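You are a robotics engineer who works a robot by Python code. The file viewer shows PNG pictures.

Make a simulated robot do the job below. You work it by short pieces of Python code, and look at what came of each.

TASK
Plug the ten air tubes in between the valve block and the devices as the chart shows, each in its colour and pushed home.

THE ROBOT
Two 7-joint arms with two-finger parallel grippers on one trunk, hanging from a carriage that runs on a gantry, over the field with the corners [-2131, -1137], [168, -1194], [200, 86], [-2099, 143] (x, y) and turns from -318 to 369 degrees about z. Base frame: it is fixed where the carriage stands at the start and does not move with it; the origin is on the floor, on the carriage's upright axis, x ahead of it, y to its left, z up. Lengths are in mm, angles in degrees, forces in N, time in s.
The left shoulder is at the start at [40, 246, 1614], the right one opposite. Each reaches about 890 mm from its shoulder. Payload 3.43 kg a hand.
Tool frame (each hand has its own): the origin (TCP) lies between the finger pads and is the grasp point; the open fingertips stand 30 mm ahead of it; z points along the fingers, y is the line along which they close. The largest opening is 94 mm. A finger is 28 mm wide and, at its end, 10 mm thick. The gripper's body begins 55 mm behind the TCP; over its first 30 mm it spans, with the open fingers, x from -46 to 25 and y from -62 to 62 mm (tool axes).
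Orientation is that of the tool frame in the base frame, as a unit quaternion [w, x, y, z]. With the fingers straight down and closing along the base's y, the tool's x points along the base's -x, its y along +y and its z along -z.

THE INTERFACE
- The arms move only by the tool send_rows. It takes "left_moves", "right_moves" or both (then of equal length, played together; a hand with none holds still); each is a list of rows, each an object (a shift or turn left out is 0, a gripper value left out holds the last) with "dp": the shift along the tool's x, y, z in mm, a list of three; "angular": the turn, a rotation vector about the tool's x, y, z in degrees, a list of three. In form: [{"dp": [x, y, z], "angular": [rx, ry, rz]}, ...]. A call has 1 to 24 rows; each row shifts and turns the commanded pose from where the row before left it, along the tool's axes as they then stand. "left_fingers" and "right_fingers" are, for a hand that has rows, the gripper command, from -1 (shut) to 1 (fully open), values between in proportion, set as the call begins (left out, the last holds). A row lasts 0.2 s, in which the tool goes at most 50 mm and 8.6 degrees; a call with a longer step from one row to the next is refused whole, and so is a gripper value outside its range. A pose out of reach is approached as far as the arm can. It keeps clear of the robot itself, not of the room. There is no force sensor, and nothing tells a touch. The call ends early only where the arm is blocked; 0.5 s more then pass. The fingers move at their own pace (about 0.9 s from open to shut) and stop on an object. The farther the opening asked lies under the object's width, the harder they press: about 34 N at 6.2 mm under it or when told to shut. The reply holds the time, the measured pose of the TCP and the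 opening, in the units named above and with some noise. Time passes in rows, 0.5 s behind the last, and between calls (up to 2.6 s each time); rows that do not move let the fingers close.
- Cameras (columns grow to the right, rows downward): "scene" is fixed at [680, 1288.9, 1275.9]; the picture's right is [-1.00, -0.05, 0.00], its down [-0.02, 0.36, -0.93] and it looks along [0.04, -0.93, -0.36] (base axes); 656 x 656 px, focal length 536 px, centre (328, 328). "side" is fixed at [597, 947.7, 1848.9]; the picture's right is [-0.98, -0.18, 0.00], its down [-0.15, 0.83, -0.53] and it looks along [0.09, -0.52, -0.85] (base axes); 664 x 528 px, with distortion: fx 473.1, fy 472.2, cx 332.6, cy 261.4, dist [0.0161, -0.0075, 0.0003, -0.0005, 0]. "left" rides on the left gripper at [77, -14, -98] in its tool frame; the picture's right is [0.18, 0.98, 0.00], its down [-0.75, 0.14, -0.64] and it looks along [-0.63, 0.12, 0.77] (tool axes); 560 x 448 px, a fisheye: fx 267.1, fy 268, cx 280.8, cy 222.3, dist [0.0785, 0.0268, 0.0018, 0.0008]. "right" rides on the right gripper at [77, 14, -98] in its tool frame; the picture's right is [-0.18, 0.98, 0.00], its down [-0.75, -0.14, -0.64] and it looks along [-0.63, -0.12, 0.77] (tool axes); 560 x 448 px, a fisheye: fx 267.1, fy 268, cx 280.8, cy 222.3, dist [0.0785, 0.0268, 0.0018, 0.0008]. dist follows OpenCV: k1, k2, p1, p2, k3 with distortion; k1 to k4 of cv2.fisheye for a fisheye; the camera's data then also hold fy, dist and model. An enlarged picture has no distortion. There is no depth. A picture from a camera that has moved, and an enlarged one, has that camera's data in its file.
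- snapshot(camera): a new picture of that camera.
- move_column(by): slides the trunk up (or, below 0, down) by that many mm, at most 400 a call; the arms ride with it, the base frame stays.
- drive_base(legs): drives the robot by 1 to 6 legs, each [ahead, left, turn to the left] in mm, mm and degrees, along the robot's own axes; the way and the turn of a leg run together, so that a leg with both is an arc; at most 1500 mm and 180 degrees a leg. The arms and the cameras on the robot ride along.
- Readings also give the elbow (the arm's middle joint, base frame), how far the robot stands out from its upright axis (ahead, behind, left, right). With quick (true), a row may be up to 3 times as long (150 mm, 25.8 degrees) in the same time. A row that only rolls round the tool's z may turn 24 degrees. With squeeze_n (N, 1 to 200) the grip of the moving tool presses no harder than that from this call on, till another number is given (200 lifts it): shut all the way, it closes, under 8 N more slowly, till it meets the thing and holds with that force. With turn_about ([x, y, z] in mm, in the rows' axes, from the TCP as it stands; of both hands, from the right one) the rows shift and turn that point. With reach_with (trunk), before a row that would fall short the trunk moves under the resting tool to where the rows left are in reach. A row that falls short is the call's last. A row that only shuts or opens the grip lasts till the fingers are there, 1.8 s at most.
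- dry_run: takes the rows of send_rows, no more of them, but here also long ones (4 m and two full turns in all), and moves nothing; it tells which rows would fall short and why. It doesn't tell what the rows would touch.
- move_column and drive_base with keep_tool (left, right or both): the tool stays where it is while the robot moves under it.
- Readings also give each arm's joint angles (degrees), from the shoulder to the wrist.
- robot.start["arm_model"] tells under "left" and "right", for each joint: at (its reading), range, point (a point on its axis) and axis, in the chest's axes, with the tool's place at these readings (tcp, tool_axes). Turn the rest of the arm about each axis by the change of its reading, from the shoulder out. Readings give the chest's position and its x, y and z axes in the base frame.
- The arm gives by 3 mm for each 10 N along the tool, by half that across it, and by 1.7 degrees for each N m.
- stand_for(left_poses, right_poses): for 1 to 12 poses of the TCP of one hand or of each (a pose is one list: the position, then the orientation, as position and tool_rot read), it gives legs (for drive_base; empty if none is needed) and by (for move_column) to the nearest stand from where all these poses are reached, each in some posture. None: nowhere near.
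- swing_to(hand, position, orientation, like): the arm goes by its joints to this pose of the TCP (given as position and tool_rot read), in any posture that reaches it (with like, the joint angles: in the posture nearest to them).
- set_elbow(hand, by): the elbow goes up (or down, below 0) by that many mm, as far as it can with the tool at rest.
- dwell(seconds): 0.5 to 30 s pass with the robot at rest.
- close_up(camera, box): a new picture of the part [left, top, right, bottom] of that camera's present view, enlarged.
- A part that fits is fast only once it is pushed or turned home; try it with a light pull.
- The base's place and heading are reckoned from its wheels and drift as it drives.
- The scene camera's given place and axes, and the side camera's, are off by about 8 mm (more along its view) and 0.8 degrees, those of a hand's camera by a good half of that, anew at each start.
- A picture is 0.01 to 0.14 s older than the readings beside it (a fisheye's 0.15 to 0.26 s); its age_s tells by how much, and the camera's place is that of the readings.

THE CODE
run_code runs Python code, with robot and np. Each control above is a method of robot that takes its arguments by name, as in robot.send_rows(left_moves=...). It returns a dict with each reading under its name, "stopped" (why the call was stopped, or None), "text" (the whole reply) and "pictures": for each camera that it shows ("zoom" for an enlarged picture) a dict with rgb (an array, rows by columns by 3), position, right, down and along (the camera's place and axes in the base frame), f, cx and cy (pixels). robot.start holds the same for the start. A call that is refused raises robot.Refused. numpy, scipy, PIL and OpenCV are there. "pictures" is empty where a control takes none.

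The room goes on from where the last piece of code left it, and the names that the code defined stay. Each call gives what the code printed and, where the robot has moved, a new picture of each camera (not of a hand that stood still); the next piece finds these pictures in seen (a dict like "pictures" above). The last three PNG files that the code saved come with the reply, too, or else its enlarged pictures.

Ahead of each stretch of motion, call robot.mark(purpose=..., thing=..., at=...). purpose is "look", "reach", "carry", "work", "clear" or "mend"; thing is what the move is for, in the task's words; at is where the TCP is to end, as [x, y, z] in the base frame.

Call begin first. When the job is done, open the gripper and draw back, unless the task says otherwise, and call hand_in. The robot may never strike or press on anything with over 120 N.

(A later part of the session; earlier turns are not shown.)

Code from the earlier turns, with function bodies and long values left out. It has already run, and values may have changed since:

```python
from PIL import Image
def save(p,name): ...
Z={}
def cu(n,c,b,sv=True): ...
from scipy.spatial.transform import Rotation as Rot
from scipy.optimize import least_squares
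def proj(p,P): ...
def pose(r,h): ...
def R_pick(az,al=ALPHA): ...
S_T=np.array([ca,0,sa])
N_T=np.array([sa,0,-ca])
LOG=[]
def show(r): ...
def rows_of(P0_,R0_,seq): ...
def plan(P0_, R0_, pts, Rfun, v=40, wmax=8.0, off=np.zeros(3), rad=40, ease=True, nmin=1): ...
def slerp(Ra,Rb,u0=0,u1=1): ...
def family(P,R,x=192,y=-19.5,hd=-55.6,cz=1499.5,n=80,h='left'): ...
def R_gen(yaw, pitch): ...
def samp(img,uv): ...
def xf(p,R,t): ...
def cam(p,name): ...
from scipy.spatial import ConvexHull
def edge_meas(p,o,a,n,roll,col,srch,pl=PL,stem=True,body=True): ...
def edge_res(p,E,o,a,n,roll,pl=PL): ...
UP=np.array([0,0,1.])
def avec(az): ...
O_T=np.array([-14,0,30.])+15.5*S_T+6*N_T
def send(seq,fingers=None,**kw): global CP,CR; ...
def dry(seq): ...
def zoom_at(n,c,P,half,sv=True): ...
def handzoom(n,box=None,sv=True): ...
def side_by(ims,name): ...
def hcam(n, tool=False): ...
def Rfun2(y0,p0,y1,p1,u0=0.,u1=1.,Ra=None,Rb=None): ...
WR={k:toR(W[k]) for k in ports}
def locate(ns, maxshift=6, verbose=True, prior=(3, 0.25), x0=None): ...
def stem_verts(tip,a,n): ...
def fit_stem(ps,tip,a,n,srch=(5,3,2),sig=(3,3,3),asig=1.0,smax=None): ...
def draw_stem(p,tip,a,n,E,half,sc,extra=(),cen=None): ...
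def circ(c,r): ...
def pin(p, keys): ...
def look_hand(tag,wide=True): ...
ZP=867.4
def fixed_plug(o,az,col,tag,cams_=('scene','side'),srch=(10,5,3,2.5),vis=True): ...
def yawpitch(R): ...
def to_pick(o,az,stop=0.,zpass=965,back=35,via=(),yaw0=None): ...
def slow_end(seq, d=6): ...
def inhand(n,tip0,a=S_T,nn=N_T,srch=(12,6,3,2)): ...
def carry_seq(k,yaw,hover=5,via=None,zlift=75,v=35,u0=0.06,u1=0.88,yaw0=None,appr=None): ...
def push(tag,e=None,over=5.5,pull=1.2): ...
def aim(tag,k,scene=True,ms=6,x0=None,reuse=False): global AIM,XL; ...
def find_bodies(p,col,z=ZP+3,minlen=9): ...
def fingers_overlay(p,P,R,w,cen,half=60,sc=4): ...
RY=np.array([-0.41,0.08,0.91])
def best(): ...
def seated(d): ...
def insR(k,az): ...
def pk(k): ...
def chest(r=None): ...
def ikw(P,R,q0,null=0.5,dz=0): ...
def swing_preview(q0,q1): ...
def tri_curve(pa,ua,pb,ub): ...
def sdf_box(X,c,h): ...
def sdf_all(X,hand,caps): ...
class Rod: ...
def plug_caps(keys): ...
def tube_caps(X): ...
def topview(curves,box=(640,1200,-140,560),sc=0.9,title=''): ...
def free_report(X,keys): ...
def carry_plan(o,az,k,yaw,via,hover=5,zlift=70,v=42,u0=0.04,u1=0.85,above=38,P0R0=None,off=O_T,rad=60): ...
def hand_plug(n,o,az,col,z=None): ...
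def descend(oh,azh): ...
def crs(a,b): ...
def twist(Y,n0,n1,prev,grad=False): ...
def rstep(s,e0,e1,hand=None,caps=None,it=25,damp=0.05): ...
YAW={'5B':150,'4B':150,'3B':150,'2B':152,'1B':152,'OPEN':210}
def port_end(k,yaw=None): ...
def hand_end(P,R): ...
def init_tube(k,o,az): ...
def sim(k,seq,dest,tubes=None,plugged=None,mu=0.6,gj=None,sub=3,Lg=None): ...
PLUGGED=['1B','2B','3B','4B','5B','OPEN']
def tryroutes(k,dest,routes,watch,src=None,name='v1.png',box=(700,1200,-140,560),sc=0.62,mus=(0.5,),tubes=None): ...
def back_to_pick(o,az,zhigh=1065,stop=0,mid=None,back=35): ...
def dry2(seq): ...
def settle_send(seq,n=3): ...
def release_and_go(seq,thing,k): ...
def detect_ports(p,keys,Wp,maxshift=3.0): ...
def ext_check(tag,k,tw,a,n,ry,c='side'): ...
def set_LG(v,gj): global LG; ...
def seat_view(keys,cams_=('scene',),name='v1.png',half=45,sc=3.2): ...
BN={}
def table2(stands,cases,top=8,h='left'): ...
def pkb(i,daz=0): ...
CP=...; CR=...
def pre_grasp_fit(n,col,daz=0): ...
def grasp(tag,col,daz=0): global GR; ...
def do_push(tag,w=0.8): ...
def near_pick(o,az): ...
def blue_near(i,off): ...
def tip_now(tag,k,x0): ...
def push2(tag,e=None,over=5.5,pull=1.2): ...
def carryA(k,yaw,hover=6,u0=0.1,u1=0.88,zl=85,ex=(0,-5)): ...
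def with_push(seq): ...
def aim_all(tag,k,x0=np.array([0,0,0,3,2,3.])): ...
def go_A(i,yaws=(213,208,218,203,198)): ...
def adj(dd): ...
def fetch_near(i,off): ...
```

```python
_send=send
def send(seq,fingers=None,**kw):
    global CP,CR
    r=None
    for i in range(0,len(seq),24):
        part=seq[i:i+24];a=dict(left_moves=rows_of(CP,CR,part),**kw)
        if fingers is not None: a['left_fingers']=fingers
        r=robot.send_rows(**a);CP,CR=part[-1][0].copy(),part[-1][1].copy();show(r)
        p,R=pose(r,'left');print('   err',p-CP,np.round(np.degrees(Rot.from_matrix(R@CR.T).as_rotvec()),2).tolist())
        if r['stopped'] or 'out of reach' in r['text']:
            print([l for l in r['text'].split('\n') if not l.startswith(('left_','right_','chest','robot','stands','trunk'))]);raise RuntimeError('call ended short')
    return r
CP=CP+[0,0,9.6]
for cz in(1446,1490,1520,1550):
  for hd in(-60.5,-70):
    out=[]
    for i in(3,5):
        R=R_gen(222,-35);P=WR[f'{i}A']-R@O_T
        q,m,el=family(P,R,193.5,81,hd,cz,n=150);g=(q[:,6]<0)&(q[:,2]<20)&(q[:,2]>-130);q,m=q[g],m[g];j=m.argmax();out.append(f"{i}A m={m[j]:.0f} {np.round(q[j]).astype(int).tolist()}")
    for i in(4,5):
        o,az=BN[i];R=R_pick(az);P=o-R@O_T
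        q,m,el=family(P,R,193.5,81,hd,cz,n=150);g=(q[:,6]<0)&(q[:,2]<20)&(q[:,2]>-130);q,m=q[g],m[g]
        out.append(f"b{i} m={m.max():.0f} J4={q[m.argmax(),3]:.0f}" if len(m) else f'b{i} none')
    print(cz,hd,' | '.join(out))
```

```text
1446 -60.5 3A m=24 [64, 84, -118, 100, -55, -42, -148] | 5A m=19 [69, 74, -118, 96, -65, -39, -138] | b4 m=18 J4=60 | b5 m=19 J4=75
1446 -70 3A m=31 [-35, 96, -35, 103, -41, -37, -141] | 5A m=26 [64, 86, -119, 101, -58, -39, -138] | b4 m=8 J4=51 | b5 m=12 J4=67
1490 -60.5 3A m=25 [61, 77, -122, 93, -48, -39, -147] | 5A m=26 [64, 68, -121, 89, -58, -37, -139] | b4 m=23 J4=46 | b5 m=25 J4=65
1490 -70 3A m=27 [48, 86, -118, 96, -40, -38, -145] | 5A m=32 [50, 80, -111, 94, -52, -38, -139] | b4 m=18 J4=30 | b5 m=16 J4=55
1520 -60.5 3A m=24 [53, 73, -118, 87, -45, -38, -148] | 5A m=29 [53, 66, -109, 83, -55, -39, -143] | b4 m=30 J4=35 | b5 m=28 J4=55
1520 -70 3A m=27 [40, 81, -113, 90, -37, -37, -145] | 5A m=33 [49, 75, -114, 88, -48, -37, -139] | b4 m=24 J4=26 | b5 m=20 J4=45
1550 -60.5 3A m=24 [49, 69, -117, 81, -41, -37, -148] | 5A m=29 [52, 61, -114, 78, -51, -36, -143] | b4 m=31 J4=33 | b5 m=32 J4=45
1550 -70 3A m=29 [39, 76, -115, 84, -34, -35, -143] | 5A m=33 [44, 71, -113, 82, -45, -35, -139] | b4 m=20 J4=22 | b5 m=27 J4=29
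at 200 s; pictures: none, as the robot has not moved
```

```python
SH=np.array([3.3,1.3,2.5]);Og=WR['3A']-SH+[0,0,11.0];Rg=R_gen(216,-35)
robot.mark(purpose='mend',thing='blue plug only partly in 3A',at=(Og-Rg@O_T).tolist())
z0=LOG[-1]['chest position'][2];r=robot.move_column(by=70);show(r);CP=CP+[0,0,r['chest position'][2]-z0];print(pose(r,'left')[0]-CP)
y0,p0=yawpitch(CR);O0=CP+CR@O_T;Ob=Og-Rg[:,2]*32
seq=plan(CP,CR,[Ob-Rg[:,2]*40,Ob],Rfun2(y0,p0,216,-35,0,0.85,Ra=CR),off=O_T,v=35)
if dry(with_push(seq+[(Og-Rg@O_T,Rg)])):
    r=settle_send(seq,2);ns=look_hand('M1');T,det,x=locate(ns,7,x0=np.array([0,0,0,3,1.5,2.5]));print('TCP shift',T[0]@CP+T[1]-CP);save(Z['M1b'],'v1.png')
```

```text
t 201.2 stopped None pos [675.3, 322.0, 969.5] q [-0.333, -0.618, 0.634, -0.323] w 25.4 J [-31.5, 65.5, -83.6, 57.5, 80.5, 29.3, -100.7] chest [192.6, 81.9, 1516.6]
[ 2.7 -0.6  0.3]
19 every row is in reach
t 204.7 stopped None pos [831.0, 204.2, 987.5] q [0.288, -0.296, 0.906, 0.094] w 25.4 J [-6.6, 79.1, -43.5, 98.2, -51.0, -51.4, -163.6] chest [192.6, 81.9, 1516.6]
   err [ 1.8 -1.2  2. ] [0.15, -0.22, 0.18]
locate [['3A'], ['DOWN', 'LOCK', '4A', '5A'], ['3A'], ['LOCK', '4A', '5A']] [0.17, -0.43, -0.06, 3.92, 1.33, 1.33] rms px 0.29
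TCP shift [4.3 1.3 2.2]
at 205 s; pictures: scene, right, left, side, v1.png
```

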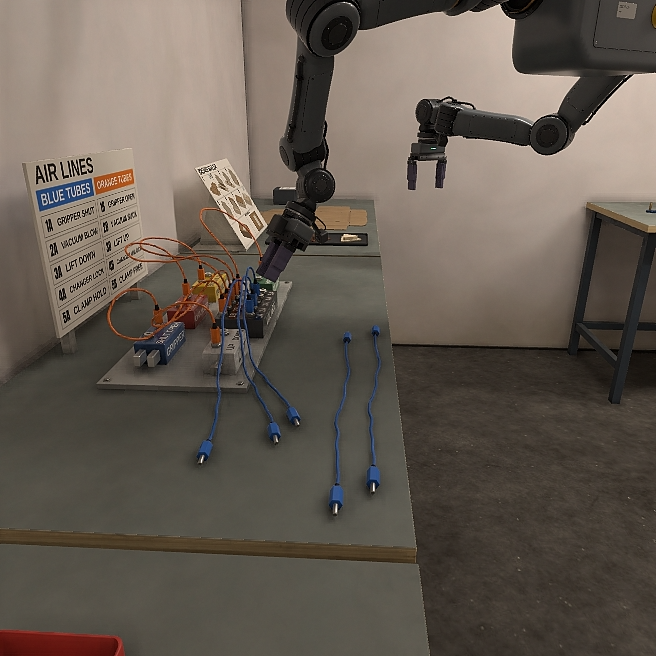

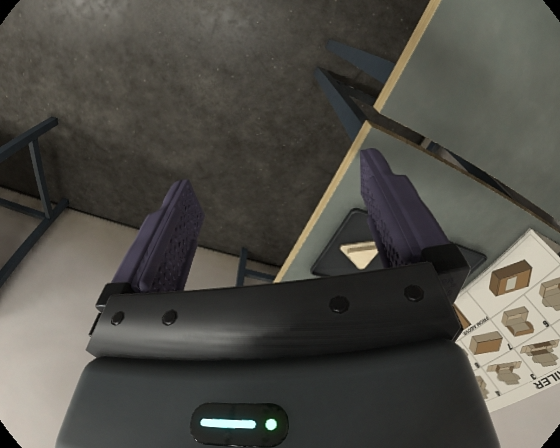

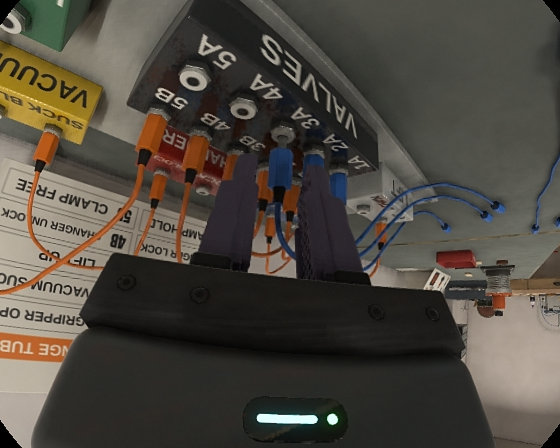

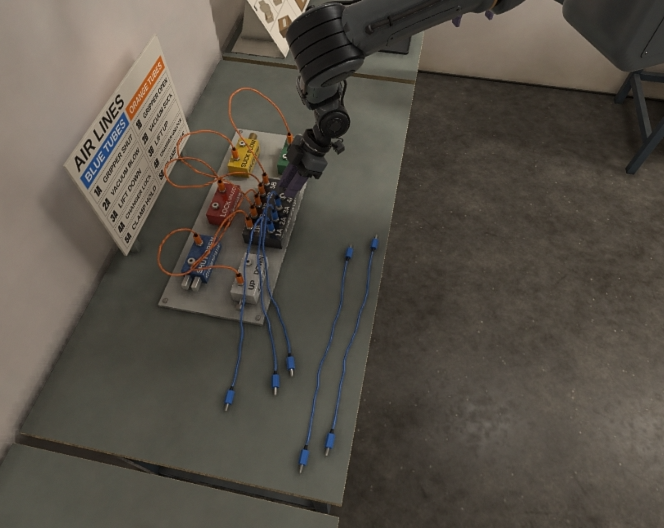

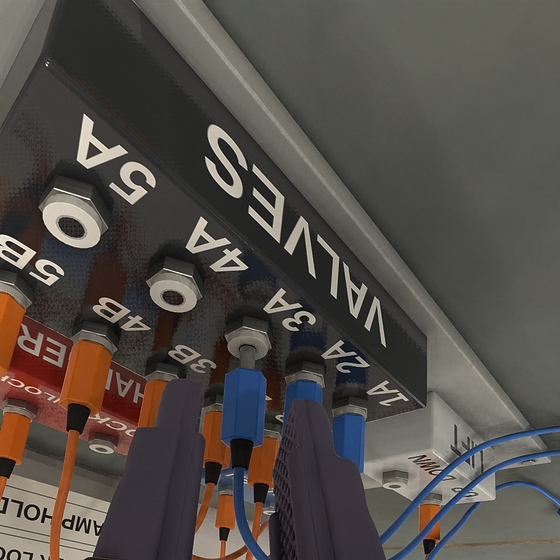

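```python
def fit_upright(ps,k,col,h0,roll_yaw,srch=(10,5,3)):
    x=np.array([h0,roll_yaw,0,0.]);a=-UP
    un=lambda x:(WR[k]+[x[2],x[3],x[0]],a,avec(x[1]),0)
    for s in srch:
        Es=[edge_meas(p,*un(x),col,s,stem=False) for p in ps]
        so=least_squares(lambda y:np.concatenate([edge_res(p,E,*un(y)) for p,E in zip(ps,Es)]+[[(y[1]-roll_yaw)/8,y[2]/0.2,y[3]/0.2,(y[0]-h0)/20]]),x,loss='cauchy',f_scale=max(.5,s/5));x=so.x
    return x,sum(len(E) for E in Es),float(np.median(np.abs(so.fun)))
xx,n,e=fit_upright([xf(hcam('M1a'),*T)],'3A','b',10.5,213);print(xx,n,e)
h=xx[0];sh=T[0]@CP+T[1]-CP;Rg=R_gen(221,-35);Og=WR['3A']-sh+[0,0,h]+Rg@[0,0.4,0]
seq=slow_end(plan(CP,CR,[Og],slerp(CR,Rg,0,0.6),off=O_T,v=14,nmin=3),3)
pushrows=[(seq[-1][0]-[0,0,z],Rg) for z in(4,8,12,h+5.8,h+5.8)]
if 8<h<13 and dry(seq+pushrows):
    r=send(seq+[seq[-1]]);r=send([(CP,CR)],-1)
    GR=dict(tip=O_T+16*S_T,a=S_T,n=N_T,col='b',w=r['left_width'])
    if dry(pushrows):
        P1=CP.copy();r=send(pushrows+[(P1-[0,0,h+0.3-1.2],CR)]*3)
        d,x,n=tip_now('M2','3A',x-[0,0,0,0,0,1]);print('SEATED',d,n);save(Z['M2a'],'v2.png');seat_view(['3A'],('side',),'v3.png')
```

```text
[ 11.4 213.1  -0.5   1.2] 84 1.0203918288728817
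9 every row is in reach
t 205.9 stopped None pos [845.1, 214.4, 960.4] q [0.281, -0.336, 0.893, 0.103] w 25.4 J [-2.7, 75.2, -46.7, 90.1, -49.6, -49.0, -164.2] chest [192.5, 82.0, 1517.1]
   err [ 1.1 -0.5  0.5] [-0.32, -0.06, 0.15]
t 207.1 stopped None pos [845.9, 214.6, 961.5] q [0.283, -0.336, 0.892, 0.104] w 14.9 J [-2.7, 75.2, -46.7, 89.9, -49.6, -49.1, -164.2] chest [192.7, 82.1, 1517.1]
   err [ 1.9 -0.3  1.6] [-0.13, -0.25, 0.2]
5 every row is in reach
t 208.8 stopped None pos [844.6, 214.2, 949.5] q [0.284, -0.336, 0.892, 0.106] w 14.8 J [-2.1, 73.4, -47.4, 87.8, -48.2, -49.5, -166.0] chest [192.7, 82.1, 1516.9]
   err [ 0.6 -0.7  0. ] [0.11, -0.28, 0.25]
locate [[], ['4A', '5A'], [], ['4A', '5A']] [0.07, -0.03, -0.05, 3.77, 1.34, 1.07] rms px 0.04
SEATED [ -0.6   0.3 -16.1] 4
at 209 s; pictures: scene, left, side, v2.png, v3.png
```

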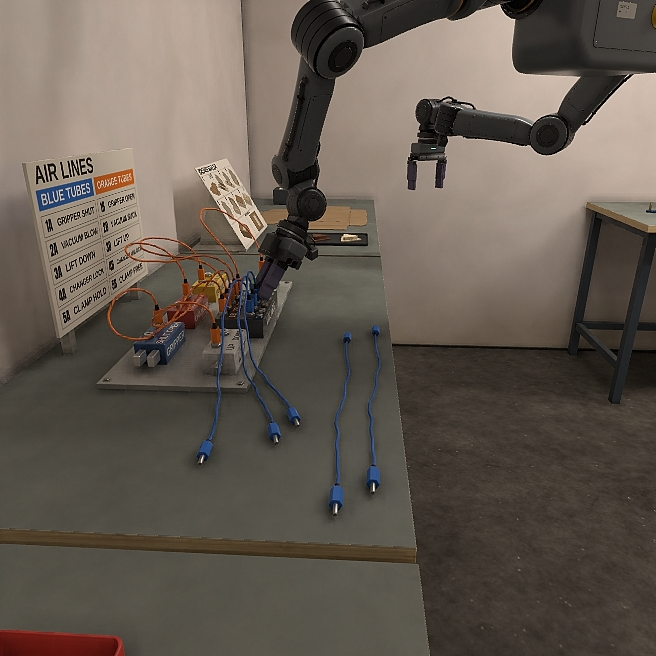

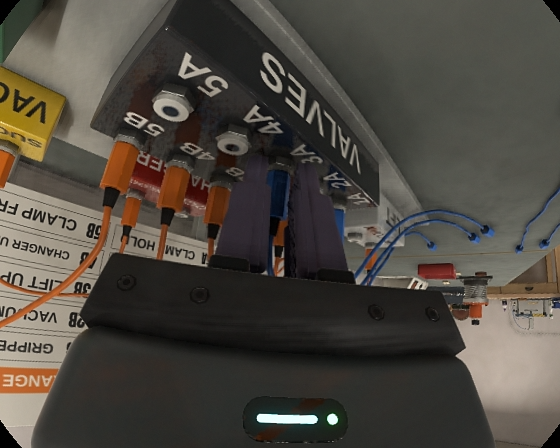

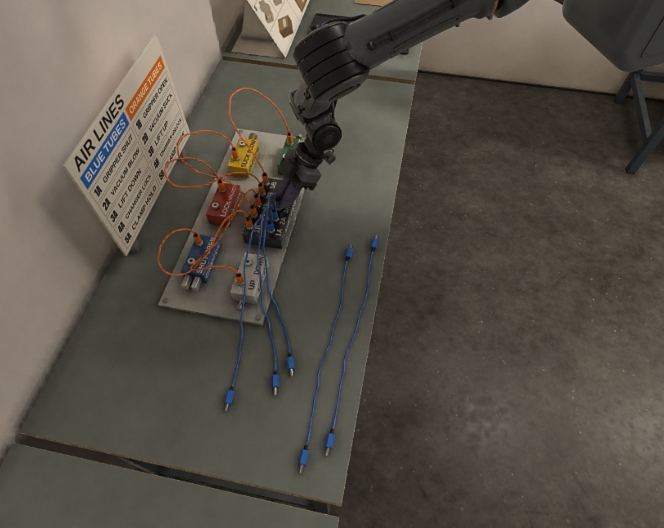

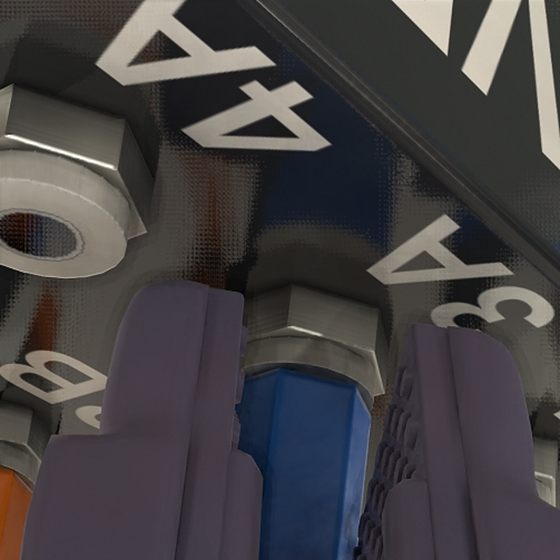

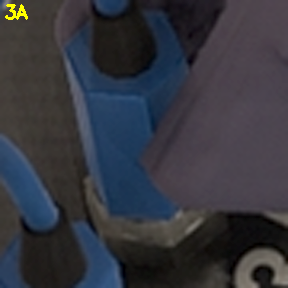

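```python
YAW['3A']=213;BN[4]=(np.array([673.4,293.95,867.3]),267.1);SH=np.array([3.6,1.3,2.3])
if fetch_near(4,np.array([-3.6,-3.0,-1.3])): go_A(4,(226,220,232,214))
```

```text
plug [673.4, 293.93, 867.21, 267.14] 0.25 [33, 40]
17 every row is in reach
t 209.8 stopped None pos [844.1, 215.1, 950.1] q [0.281, -0.336, 0.893, 0.107] w 24.7 J [-2.1, 73.5, -47.3, 88.0, -48.7, -49.4, -165.8] chest [192.4, 82.2, 1517.1]
   err [0.1 0.2 0.6] [0.09, 0.1, 0.28]
t 214.3 stopped None pos [673.2, 320.9, 889.9] q [-0.335, -0.61, 0.643, -0.319] w 25.4 J [-31.9, 43.8, -53.1, 29.8, 63.4, 58.4, -104.5] chest [192.5, 82.0, 1517.0]
   err [ 1.8 -2.1  1.1] [-0.13, -0.08, -0.07]
before grip: s,n,y [-1.96, 0.3, 0.09] yaw 0.44 e 0.27 120
t 215.1 stopped None pos [673.2, 321.0, 889.9] q [-0.335, -0.61, 0.643, -0.319] w 14.5 J [-31.9, 43.8, -53.0, 29.8, 63.4, 58.4, -104.5] chest [192.6, 81.9, 1517.0]
   err [ 1.8 -2.   1.1] [-0.13, -0.08, -0.07]
stem in hand [7.69, -0.49, 50.2] [-0.12, 0.0, -0.04, -0.09, 0.41] 0.63 39
20 every row is in reach
t 219.2 stopped None pos [846.2, 177.8, 970.0] q [0.278, -0.372, 0.878, 0.116] w 14.5 J [3.3, 69.8, -42.9, 86.8, -63.3, -51.5, -157.1] chest [192.6, 81.9, 1517.0]
   err [ 0.9 -0.4  2.4] [-0.08, -0.17, -0.13]
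stem in hand [8.19, -0.56, 49.71] [0.29, 0.0, -0.01, -0.11, -0.12] 0.39 41
locate [['4A'], ['LOCK', '4A', '5A'], ['4A'], []] [-0.01, -0.48, -0.37, 2.74, 2.49, 2.57] rms px 0.14
TCP shift [3.6 2.  3.2] axis [0.004, 0.006, -1.0]
port local [0.01, 0.03, 0.0]
tip - port (hand) [0.45, 0.68, 6.73]
pin 1 [0.08, -0.92] sd [0.0, 0.0]
scene: depth -1.12 res 0.47 24 tip - port (both) [-0.18, -0.07, 7.27]
pin 1 [-0.05, 0.19] sd [0.0, 0.0]
side depth -0.7 res 0.72 -> [0.07, 0.21, 7.08]
at 219 s; pictures: scene, left, side, v1.png
```

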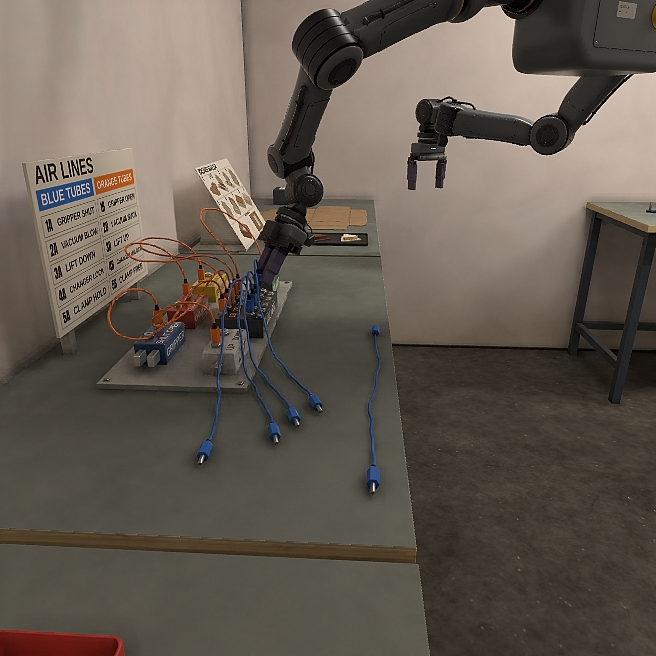

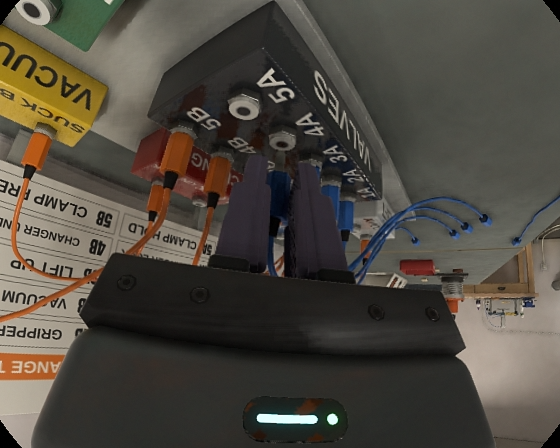

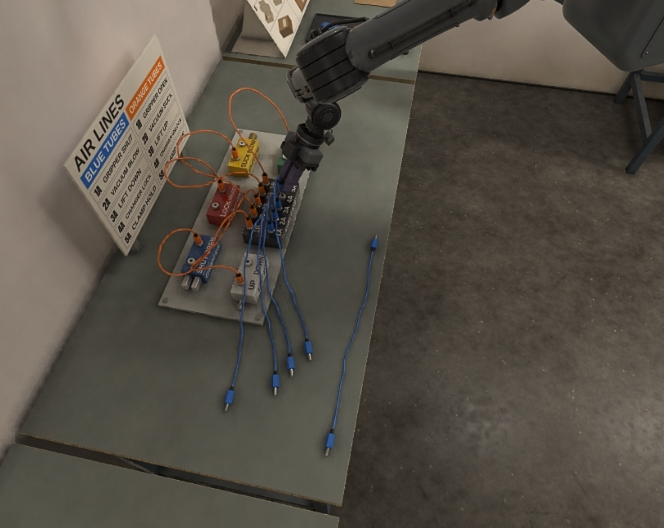

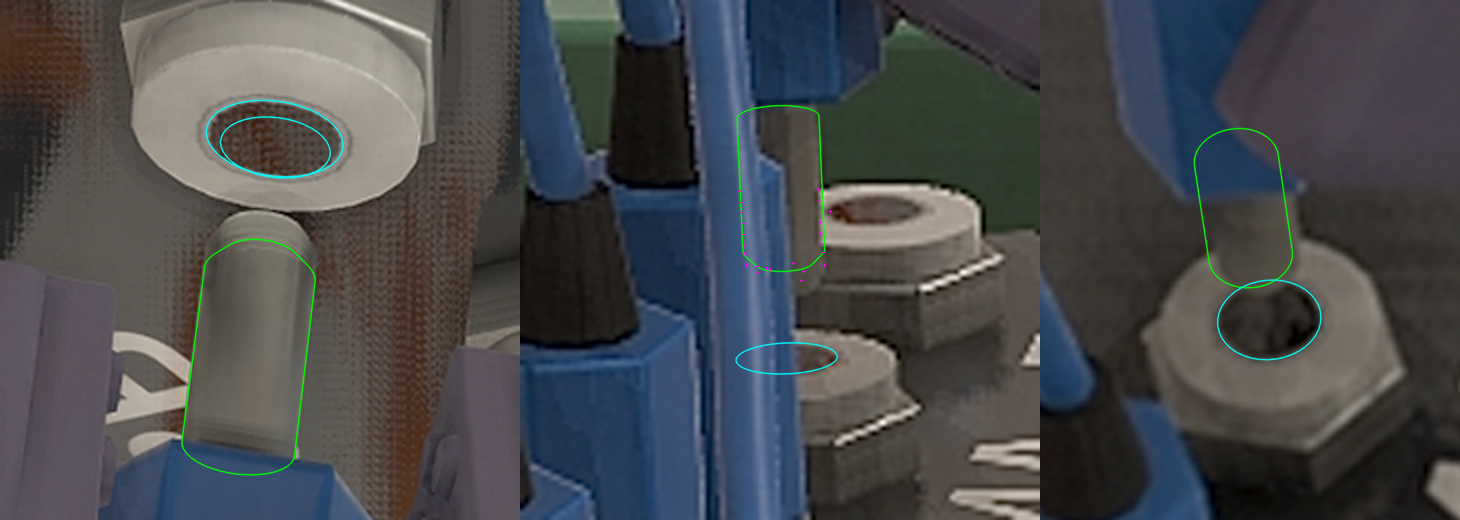

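```python
GR['tip']=GR['tip']+1.6*S_T
aim('A14','4A',ms=3,reuse=True);im=ext_check('A14','4A',WR['4A']+AIM['e'],CR@GR['a'],CR@GR['n'],CR@RY)
a=np.array(Image.open('v1.png'));side_by([a,im[10:530,60:480]],'v1.png')
```

```text
stem in hand [9.16, -0.62, 51.11] [0.1, 0.0, -0.06, -0.18, -0.47] 0.48 42
locate [['4A'], ['LOCK', '4A', '5A'], ['4A'], []] [-0.01, -0.48, -0.36, 2.75, 2.49, 2.56] rms px 0.14
TCP shift [3.6 2.  3.2] axis [0.004, 0.006, -1.0]
port local [0.01, 0.03, 0.0]
tip - port (hand) [0.51, 0.64, 5.01]
pin 1 [0.08, -0.92] sd [0.0, 0.0]
scene: depth -1.22 res 0.58 29 tip - port (both) [-0.16, -0.17, 5.62]
pin 1 [-0.05, 0.22] sd [0.0, 0.0]
side depth -0.89 res 0.24 -> [0.04, 0.05, 5.47]
at 219 s; pictures: v1.png
```

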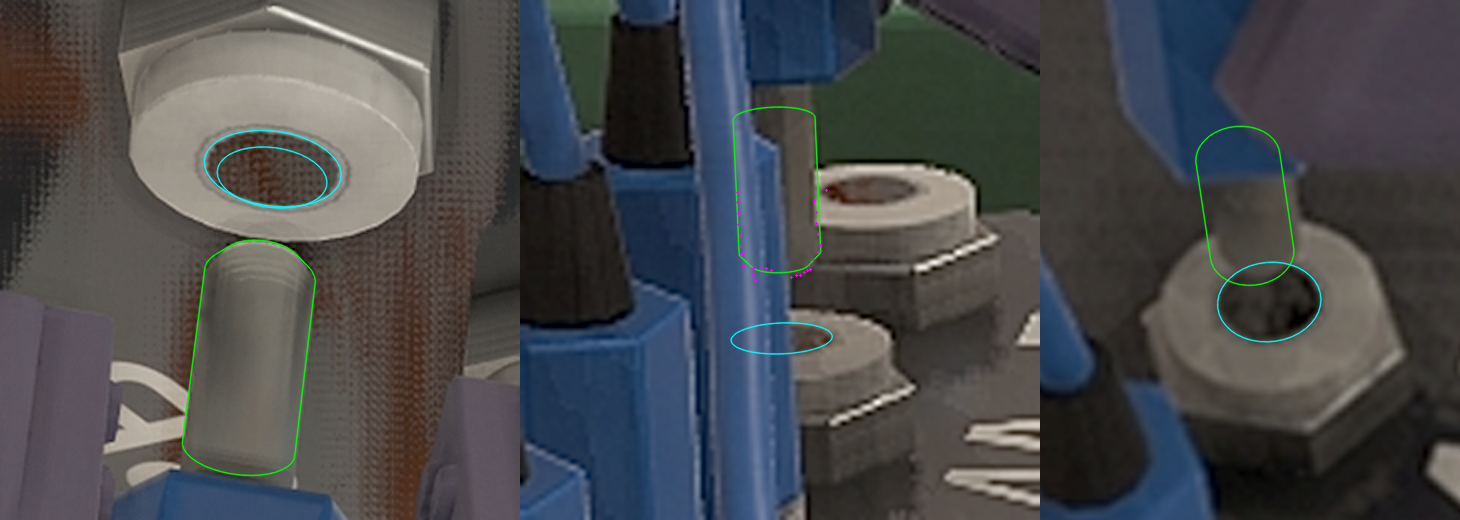

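```python
def push3(tag,e,over=5.5,pull=1.2,cams_=('side',)):
    k=AIM['k'];P1=CP-[e[0],e[1],0];h=e[2]
    seq=[(P1-[0,0,z],CR) for z in[max(h-2.5,0)*0.7,h-1.0,h+2,h+7,h+12,h+16,h+19,h+16.3+over,h+16.3+over]]+[(P1-[0,0,h+16.3-pull],CR)]*3
    if not dry(seq): raise RuntimeError('push out of reach')
    robot.mark(purpose='work',thing='push the plug home in '+k,at=(P1-[0,0,h+16.3]).tolist())
    r=send(seq);d,x,n=tip_now(tag,k,AIM['x']-[0,0,0,0,0,pull]);print('SEATED tip',np.round(d,2).tolist(),'ports',n)
    seat_view([k],cams_,'v2.png',half=45,sc=3.1);a=np.array(Image.open('v2.png'));side_by([Z[tag+'a']['rgb'],a],'v2.png')
    YAW[k]=yawpitch(CR)[0];PLUGGED.append(k);return d
d=push3('S14',adj(-0.9))
```

```text
12 every row is in reach
t 221.7 stopped None pos [846.7, 177.5, 948.2] q [0.277, -0.372, 0.878, 0.117] w 14.5 J [4.1, 67.3, -44.7, 82.9, -59.1, -51.9, -160.9] chest [192.5, 81.8, 1516.8]
   err [ 1.4 -0.7  1.2] [-0.02, -0.03, -0.09]
locate [['5A'], ['5A'], [], ['5A']] [0.02, -0.04, -0.01, 1.88, 0.12, 3.51] rms px 0.17
SEATED tip [-2.17, -1.76, -14.8] ports 3
at 222 s; pictures: scene, left, side, v2.png
```

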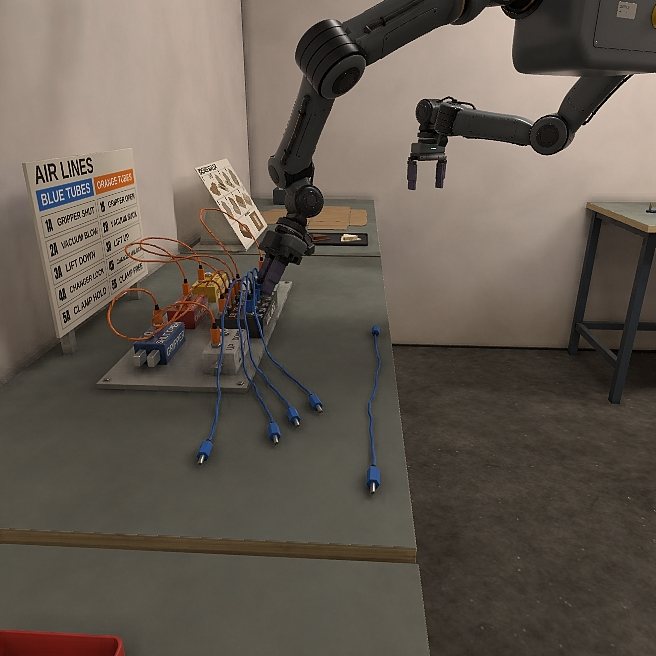

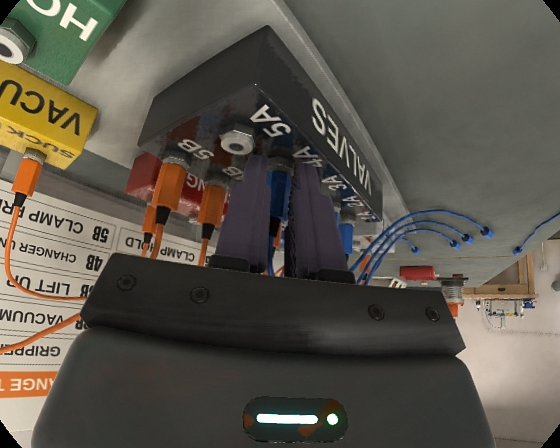

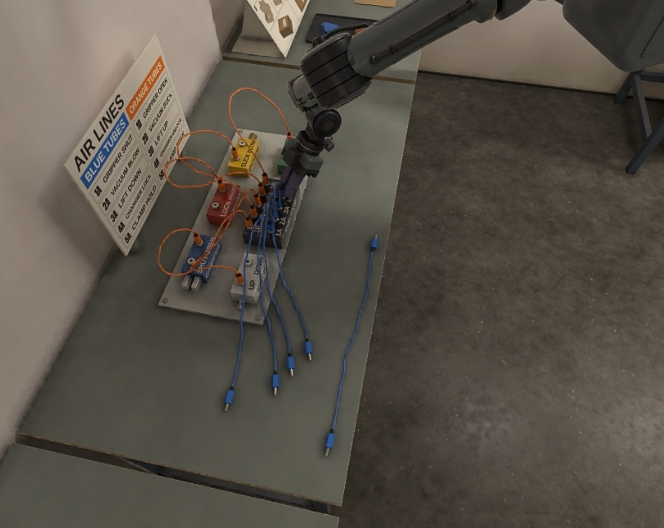

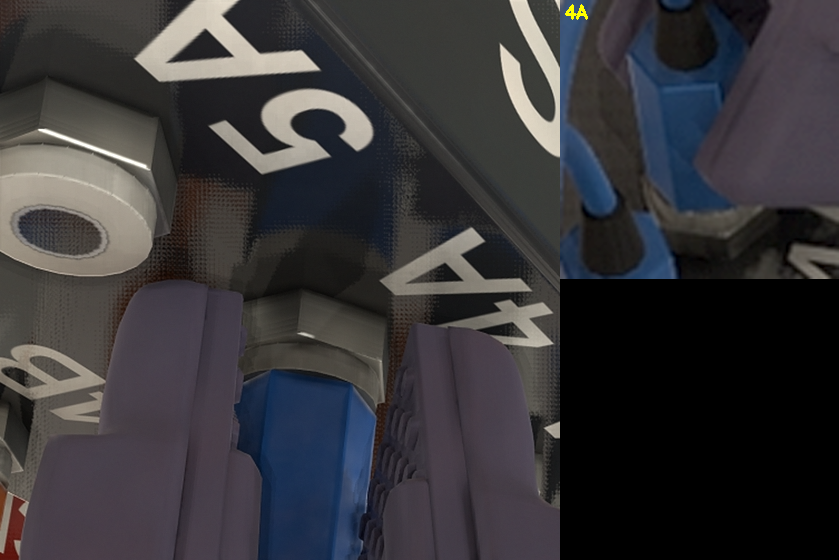

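```python
def inhand(n,tip0,a=S_T,nn=N_T,srch=(12,6,3,2)):
    ht=hcam(n,True);best=None
    for ds in((0,1.2,-1.2,2.4) if srch[0]>8 else(0,)):
        (tip,a_,n_),x,Es,e=fit_stem([ht],tip0+ds*a,a,nn,srch=srch if ds==0 else(6,3,2),sig=(3,.01,3),asig=0.7)
        # score: edge strength round the tip
        V=stem_verts(tip,a_,n_);uv=proj(ht,V);hv=[i for i in ConvexHull(uv).vertices if i<72];c=proj(ht,tip-4*a_)[0];d=uv[hv]-c;d/=np.linalg.norm(d,axis=1)[:,None]
        sc=np.linalg.norm(samp(ht['rgb'],uv[hv]+2.5*d)-samp(ht['rgb'],uv[hv]-2.5*d),axis=1).mean()
        if best is None or sc>best[0]+0.5: best=(sc,tip,a_,n_,x,Es,e,ds)
    sc,tip,a,nn,x,Es,e,ds=best;print('stem in hand',np.round(tip,2).tolist(),'moved',np.round([(tip-tip0)@S_T,(tip-tip0)[1]],2).tolist(),round(e,2),len(Es[0]),'score',round(sc))
    return tip,a,nn,draw_stem(ht,tip,a,nn,Es[0],110,2)
print(inhand('G14b',np.array([7.76,-0.45,50.3]))[0])
if fetch_near(5,np.array([-3.6,-3.2,-1.3])): go_A(5,(224,218,230,212))
```

```text
stem in hand [8.63, -0.55, 51.54] moved [1.52, -0.1] 0.39 40 score 41
[ 8.6 -0.6 51.5]
plug [614.82, 255.86, 867.11, 266.72] 0.23 [31, 41]
16 every row is in reach
t 222.7 stopped None pos [848.3, 178.9, 948.0] q [0.277, -0.372, 0.878, 0.117] w 24.4 J [4.1, 67.4, -44.8, 82.8, -58.8, -51.7, -161.1] chest [192.6, 82.0, 1517.0]
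   err [3.  0.7 1. ] [-0.02, -0.03, -0.09]
t 226.4 stopped None pos [615.0, 281.1, 889.9] q [-0.336, -0.609, 0.646, -0.315] w 24.4 J [-31.4, 54.4, -71.6, 55.4, 63.7, 36.2, -115.3] chest [192.6, 82.0, 1517.0]
   err [ 2.  -3.6  1.1] [0.17, 0.12, -0.1]
before grip: s,n,y [-1.53, -0.67, -0.75] yaw 0.01 e 0.26 120
t 227.4 stopped None pos [614.9, 281.1, 889.8] q [-0.336, -0.609, 0.646, -0.315] w 14.5 J [-31.4, 54.4, -71.6, 55.4, 63.7, 36.2, -115.3] chest [192.6, 81.9, 1517.0]
   err [ 1.9 -3.6  1. ] [0.17, 0.12, -0.1]
stem in hand [7.7, -0.32, 51.23] moved [0.52, 0.13] 0.36 40 score 39
20 every row is in reach
t 231.5 stopped None pos [845.4, 142.8, 970.5] q [0.279, -0.36, 0.883, 0.111] w 14.5 J [8.0, 65.9, -43.2, 85.3, -67.3, -54.7, -157.3] chest [192.6, 81.9, 1517.0]
   err [2.2 0.3 2.1] [-0.23, -0.16, 0.27]
stem in hand [8.21, -0.6, 50.77] moved [0.33, -0.21] 0.27 41 score 86
locate [['5A'], ['5A'], ['5A'], ['BLOW', 'HOLD']] [-0.46, -0.45, 0.09, 2.37, 2.68, 3.28] rms px 0.14
TCP shift [2.5 2.5 3.1] axis [0.004, 0.002, -1.0]
port local [0.01, 0.02, 0.0]
tip - port (hand) [-0.67, 0.86, 6.53]
no ports for pin
scene: depth -0.35 res 0.25 17 tip - port (both) [-0.87, 0.63, 6.7]
pin 1 [-0.23, -0.19] sd [0.0, 0.0]
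side depth 0.37 res 0.3 -> [-0.46, 1.1, 6.34]
at 232 s; pictures: scene, left, side, v1.png
```

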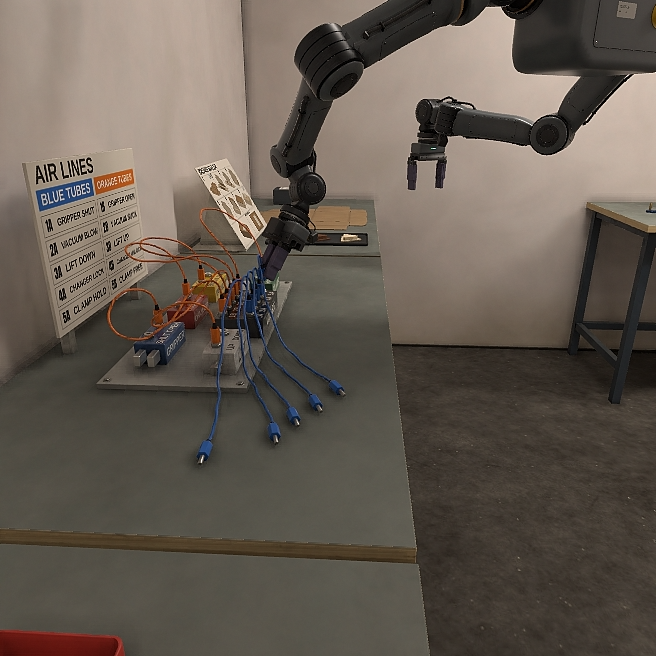

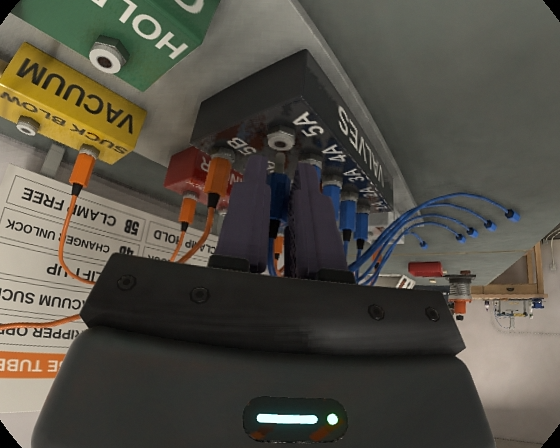

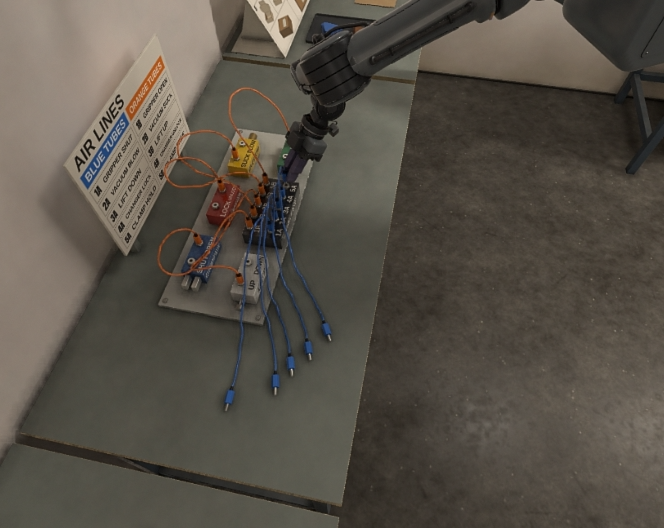

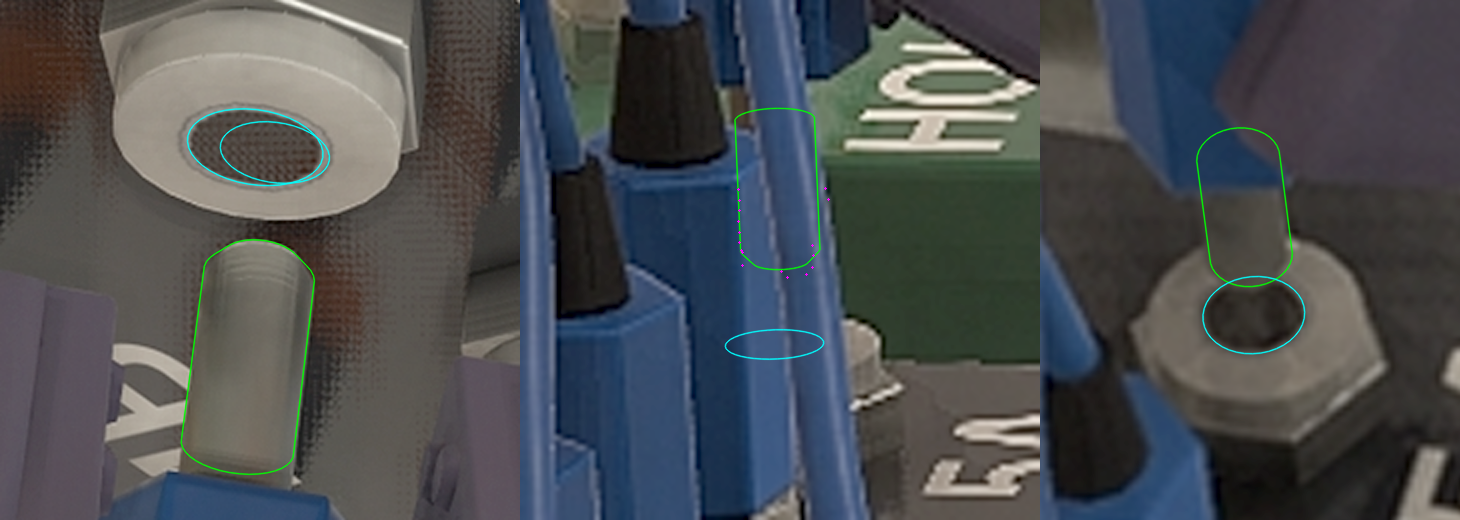

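```python
d=push3('S15',adj(0.25))
```

```text
12 every row is in reach
t 234.0 stopped None pos [845.0, 141.8, 947.0] q [0.28, -0.36, 0.883, 0.112] w 14.5 J [7.6, 63.3, -43.6, 81.4, -62.5, -55.4, -162.2] chest [192.3, 81.2, 1514.2]
   err [1.2 0.3 0.1] [-0.09, -0.22, 0.29]
locate [[], [], [], ['BLOW', 'HOLD']] [-0.01, -0.17, 0.19, 0.47, 1.6, 3.56] rms px 0.03
SEATED tip [-2.49, -0.25, -14.44] ports 2
at 234 s; pictures: scene, left, side, v2.png
```

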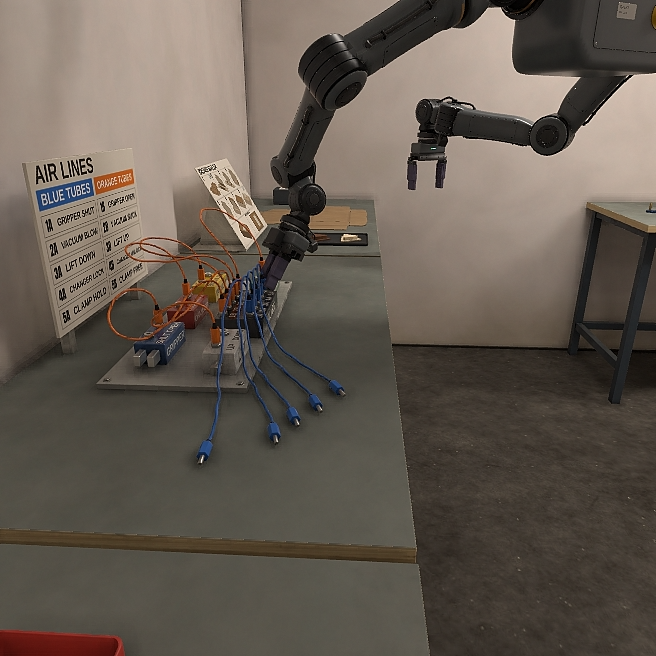

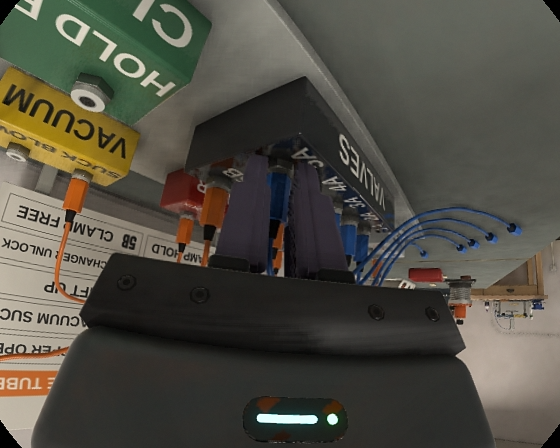

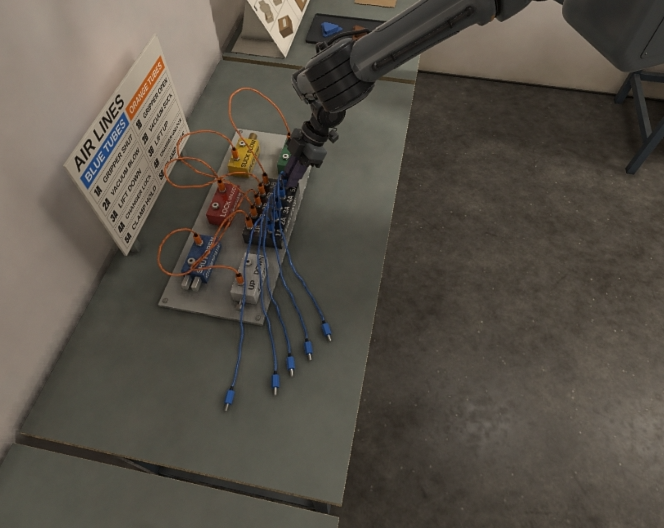

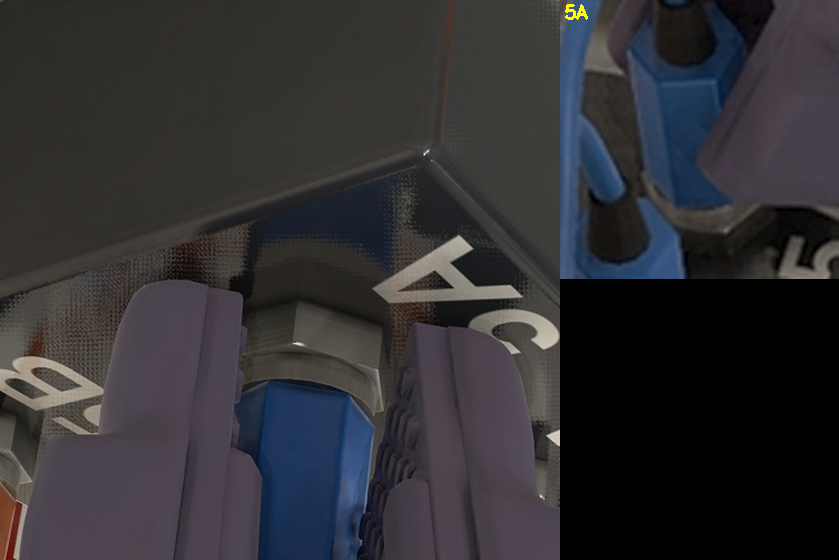

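```python
import inspect
names=[k for k,v in list(globals().items()) if inspect.isfunction(v)]
p=zoom_at('fan','side',np.array([770,620,870.]),150,False) if False else None
cu('fanS','side',[190,290,360,430],True)
ps=cam(Z['fanS'],'side')
for b in find_bodies(ps,'b'): print(np.round(b[0],1),round(b[1],1),np.round(b[2],1))
cu('fanC','scene',[180,350,360,480],True)
```

```text
[693.2 519.4] 115.8 [4.3 7.6]
[724.3 569.2] 112.2 [4.3 7.7]
[754.7 609.5] 110.4 [4.4 7.6]
[777.7 654.1] 105.7 [4.4 7.7]
[863.4 702.8] 93.7 [4.3 7.5]
at 234 s; pictures: fanS.png, fanC.png
```

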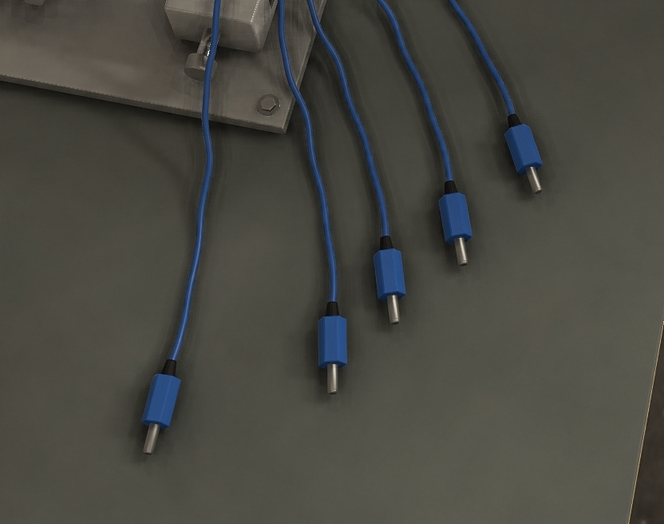

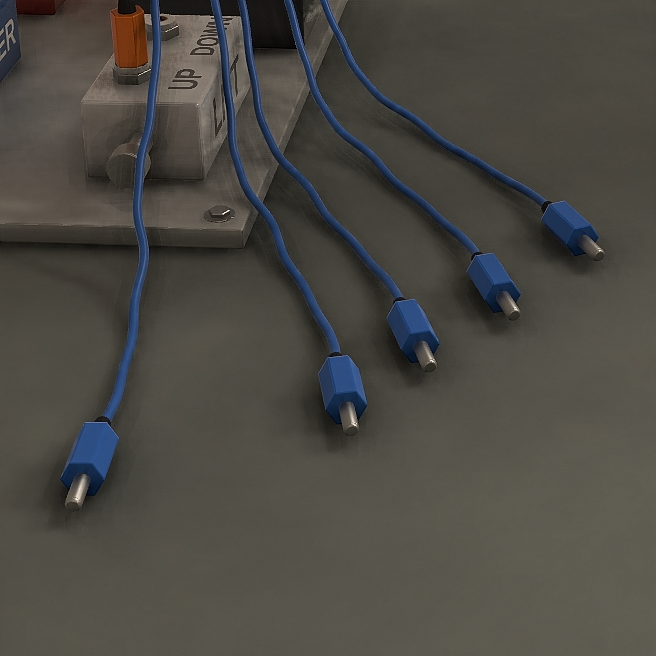

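```python
bs=find_bodies(ps,'b');BF={};ims=[]
for k,b in zip(['5A','4A','3A','2A','1A'],bs):
    o=np.r_[b[0],ZP]+13.3*avec(b[1])
    o,az,im=fixed_plug(o,b[1],'b','F'+k);BF[k]=(o,az);ims.append(np.vstack(im))
side_by(ims,'v1.png')
cu('tb1','side',[200,150,340,330],True)
cu('tb2','scene',[90,230,300,440],True)
save(Z['tb1'],'v2.png');save(Z['tb2'],'v3.png');side_by(ims,'v1.png')
```

```text
plug [686.43, 531.6, 867.21, 117.88] 0.22 [50, 45]
plug [719.55, 582.4, 867.28, 110.58] 0.05 [50, 46]
plug [750.57, 623.1, 867.47, 108.79] 0.01 [51, 46]
plug [774.84, 667.66, 867.54, 103.87] 0.23 [55, 47]
plug [863.78, 716.47, 867.04, 91.89] 0.47 [59, 44]
at 234 s; pictures: v2.png, v3.png, v1.png
```

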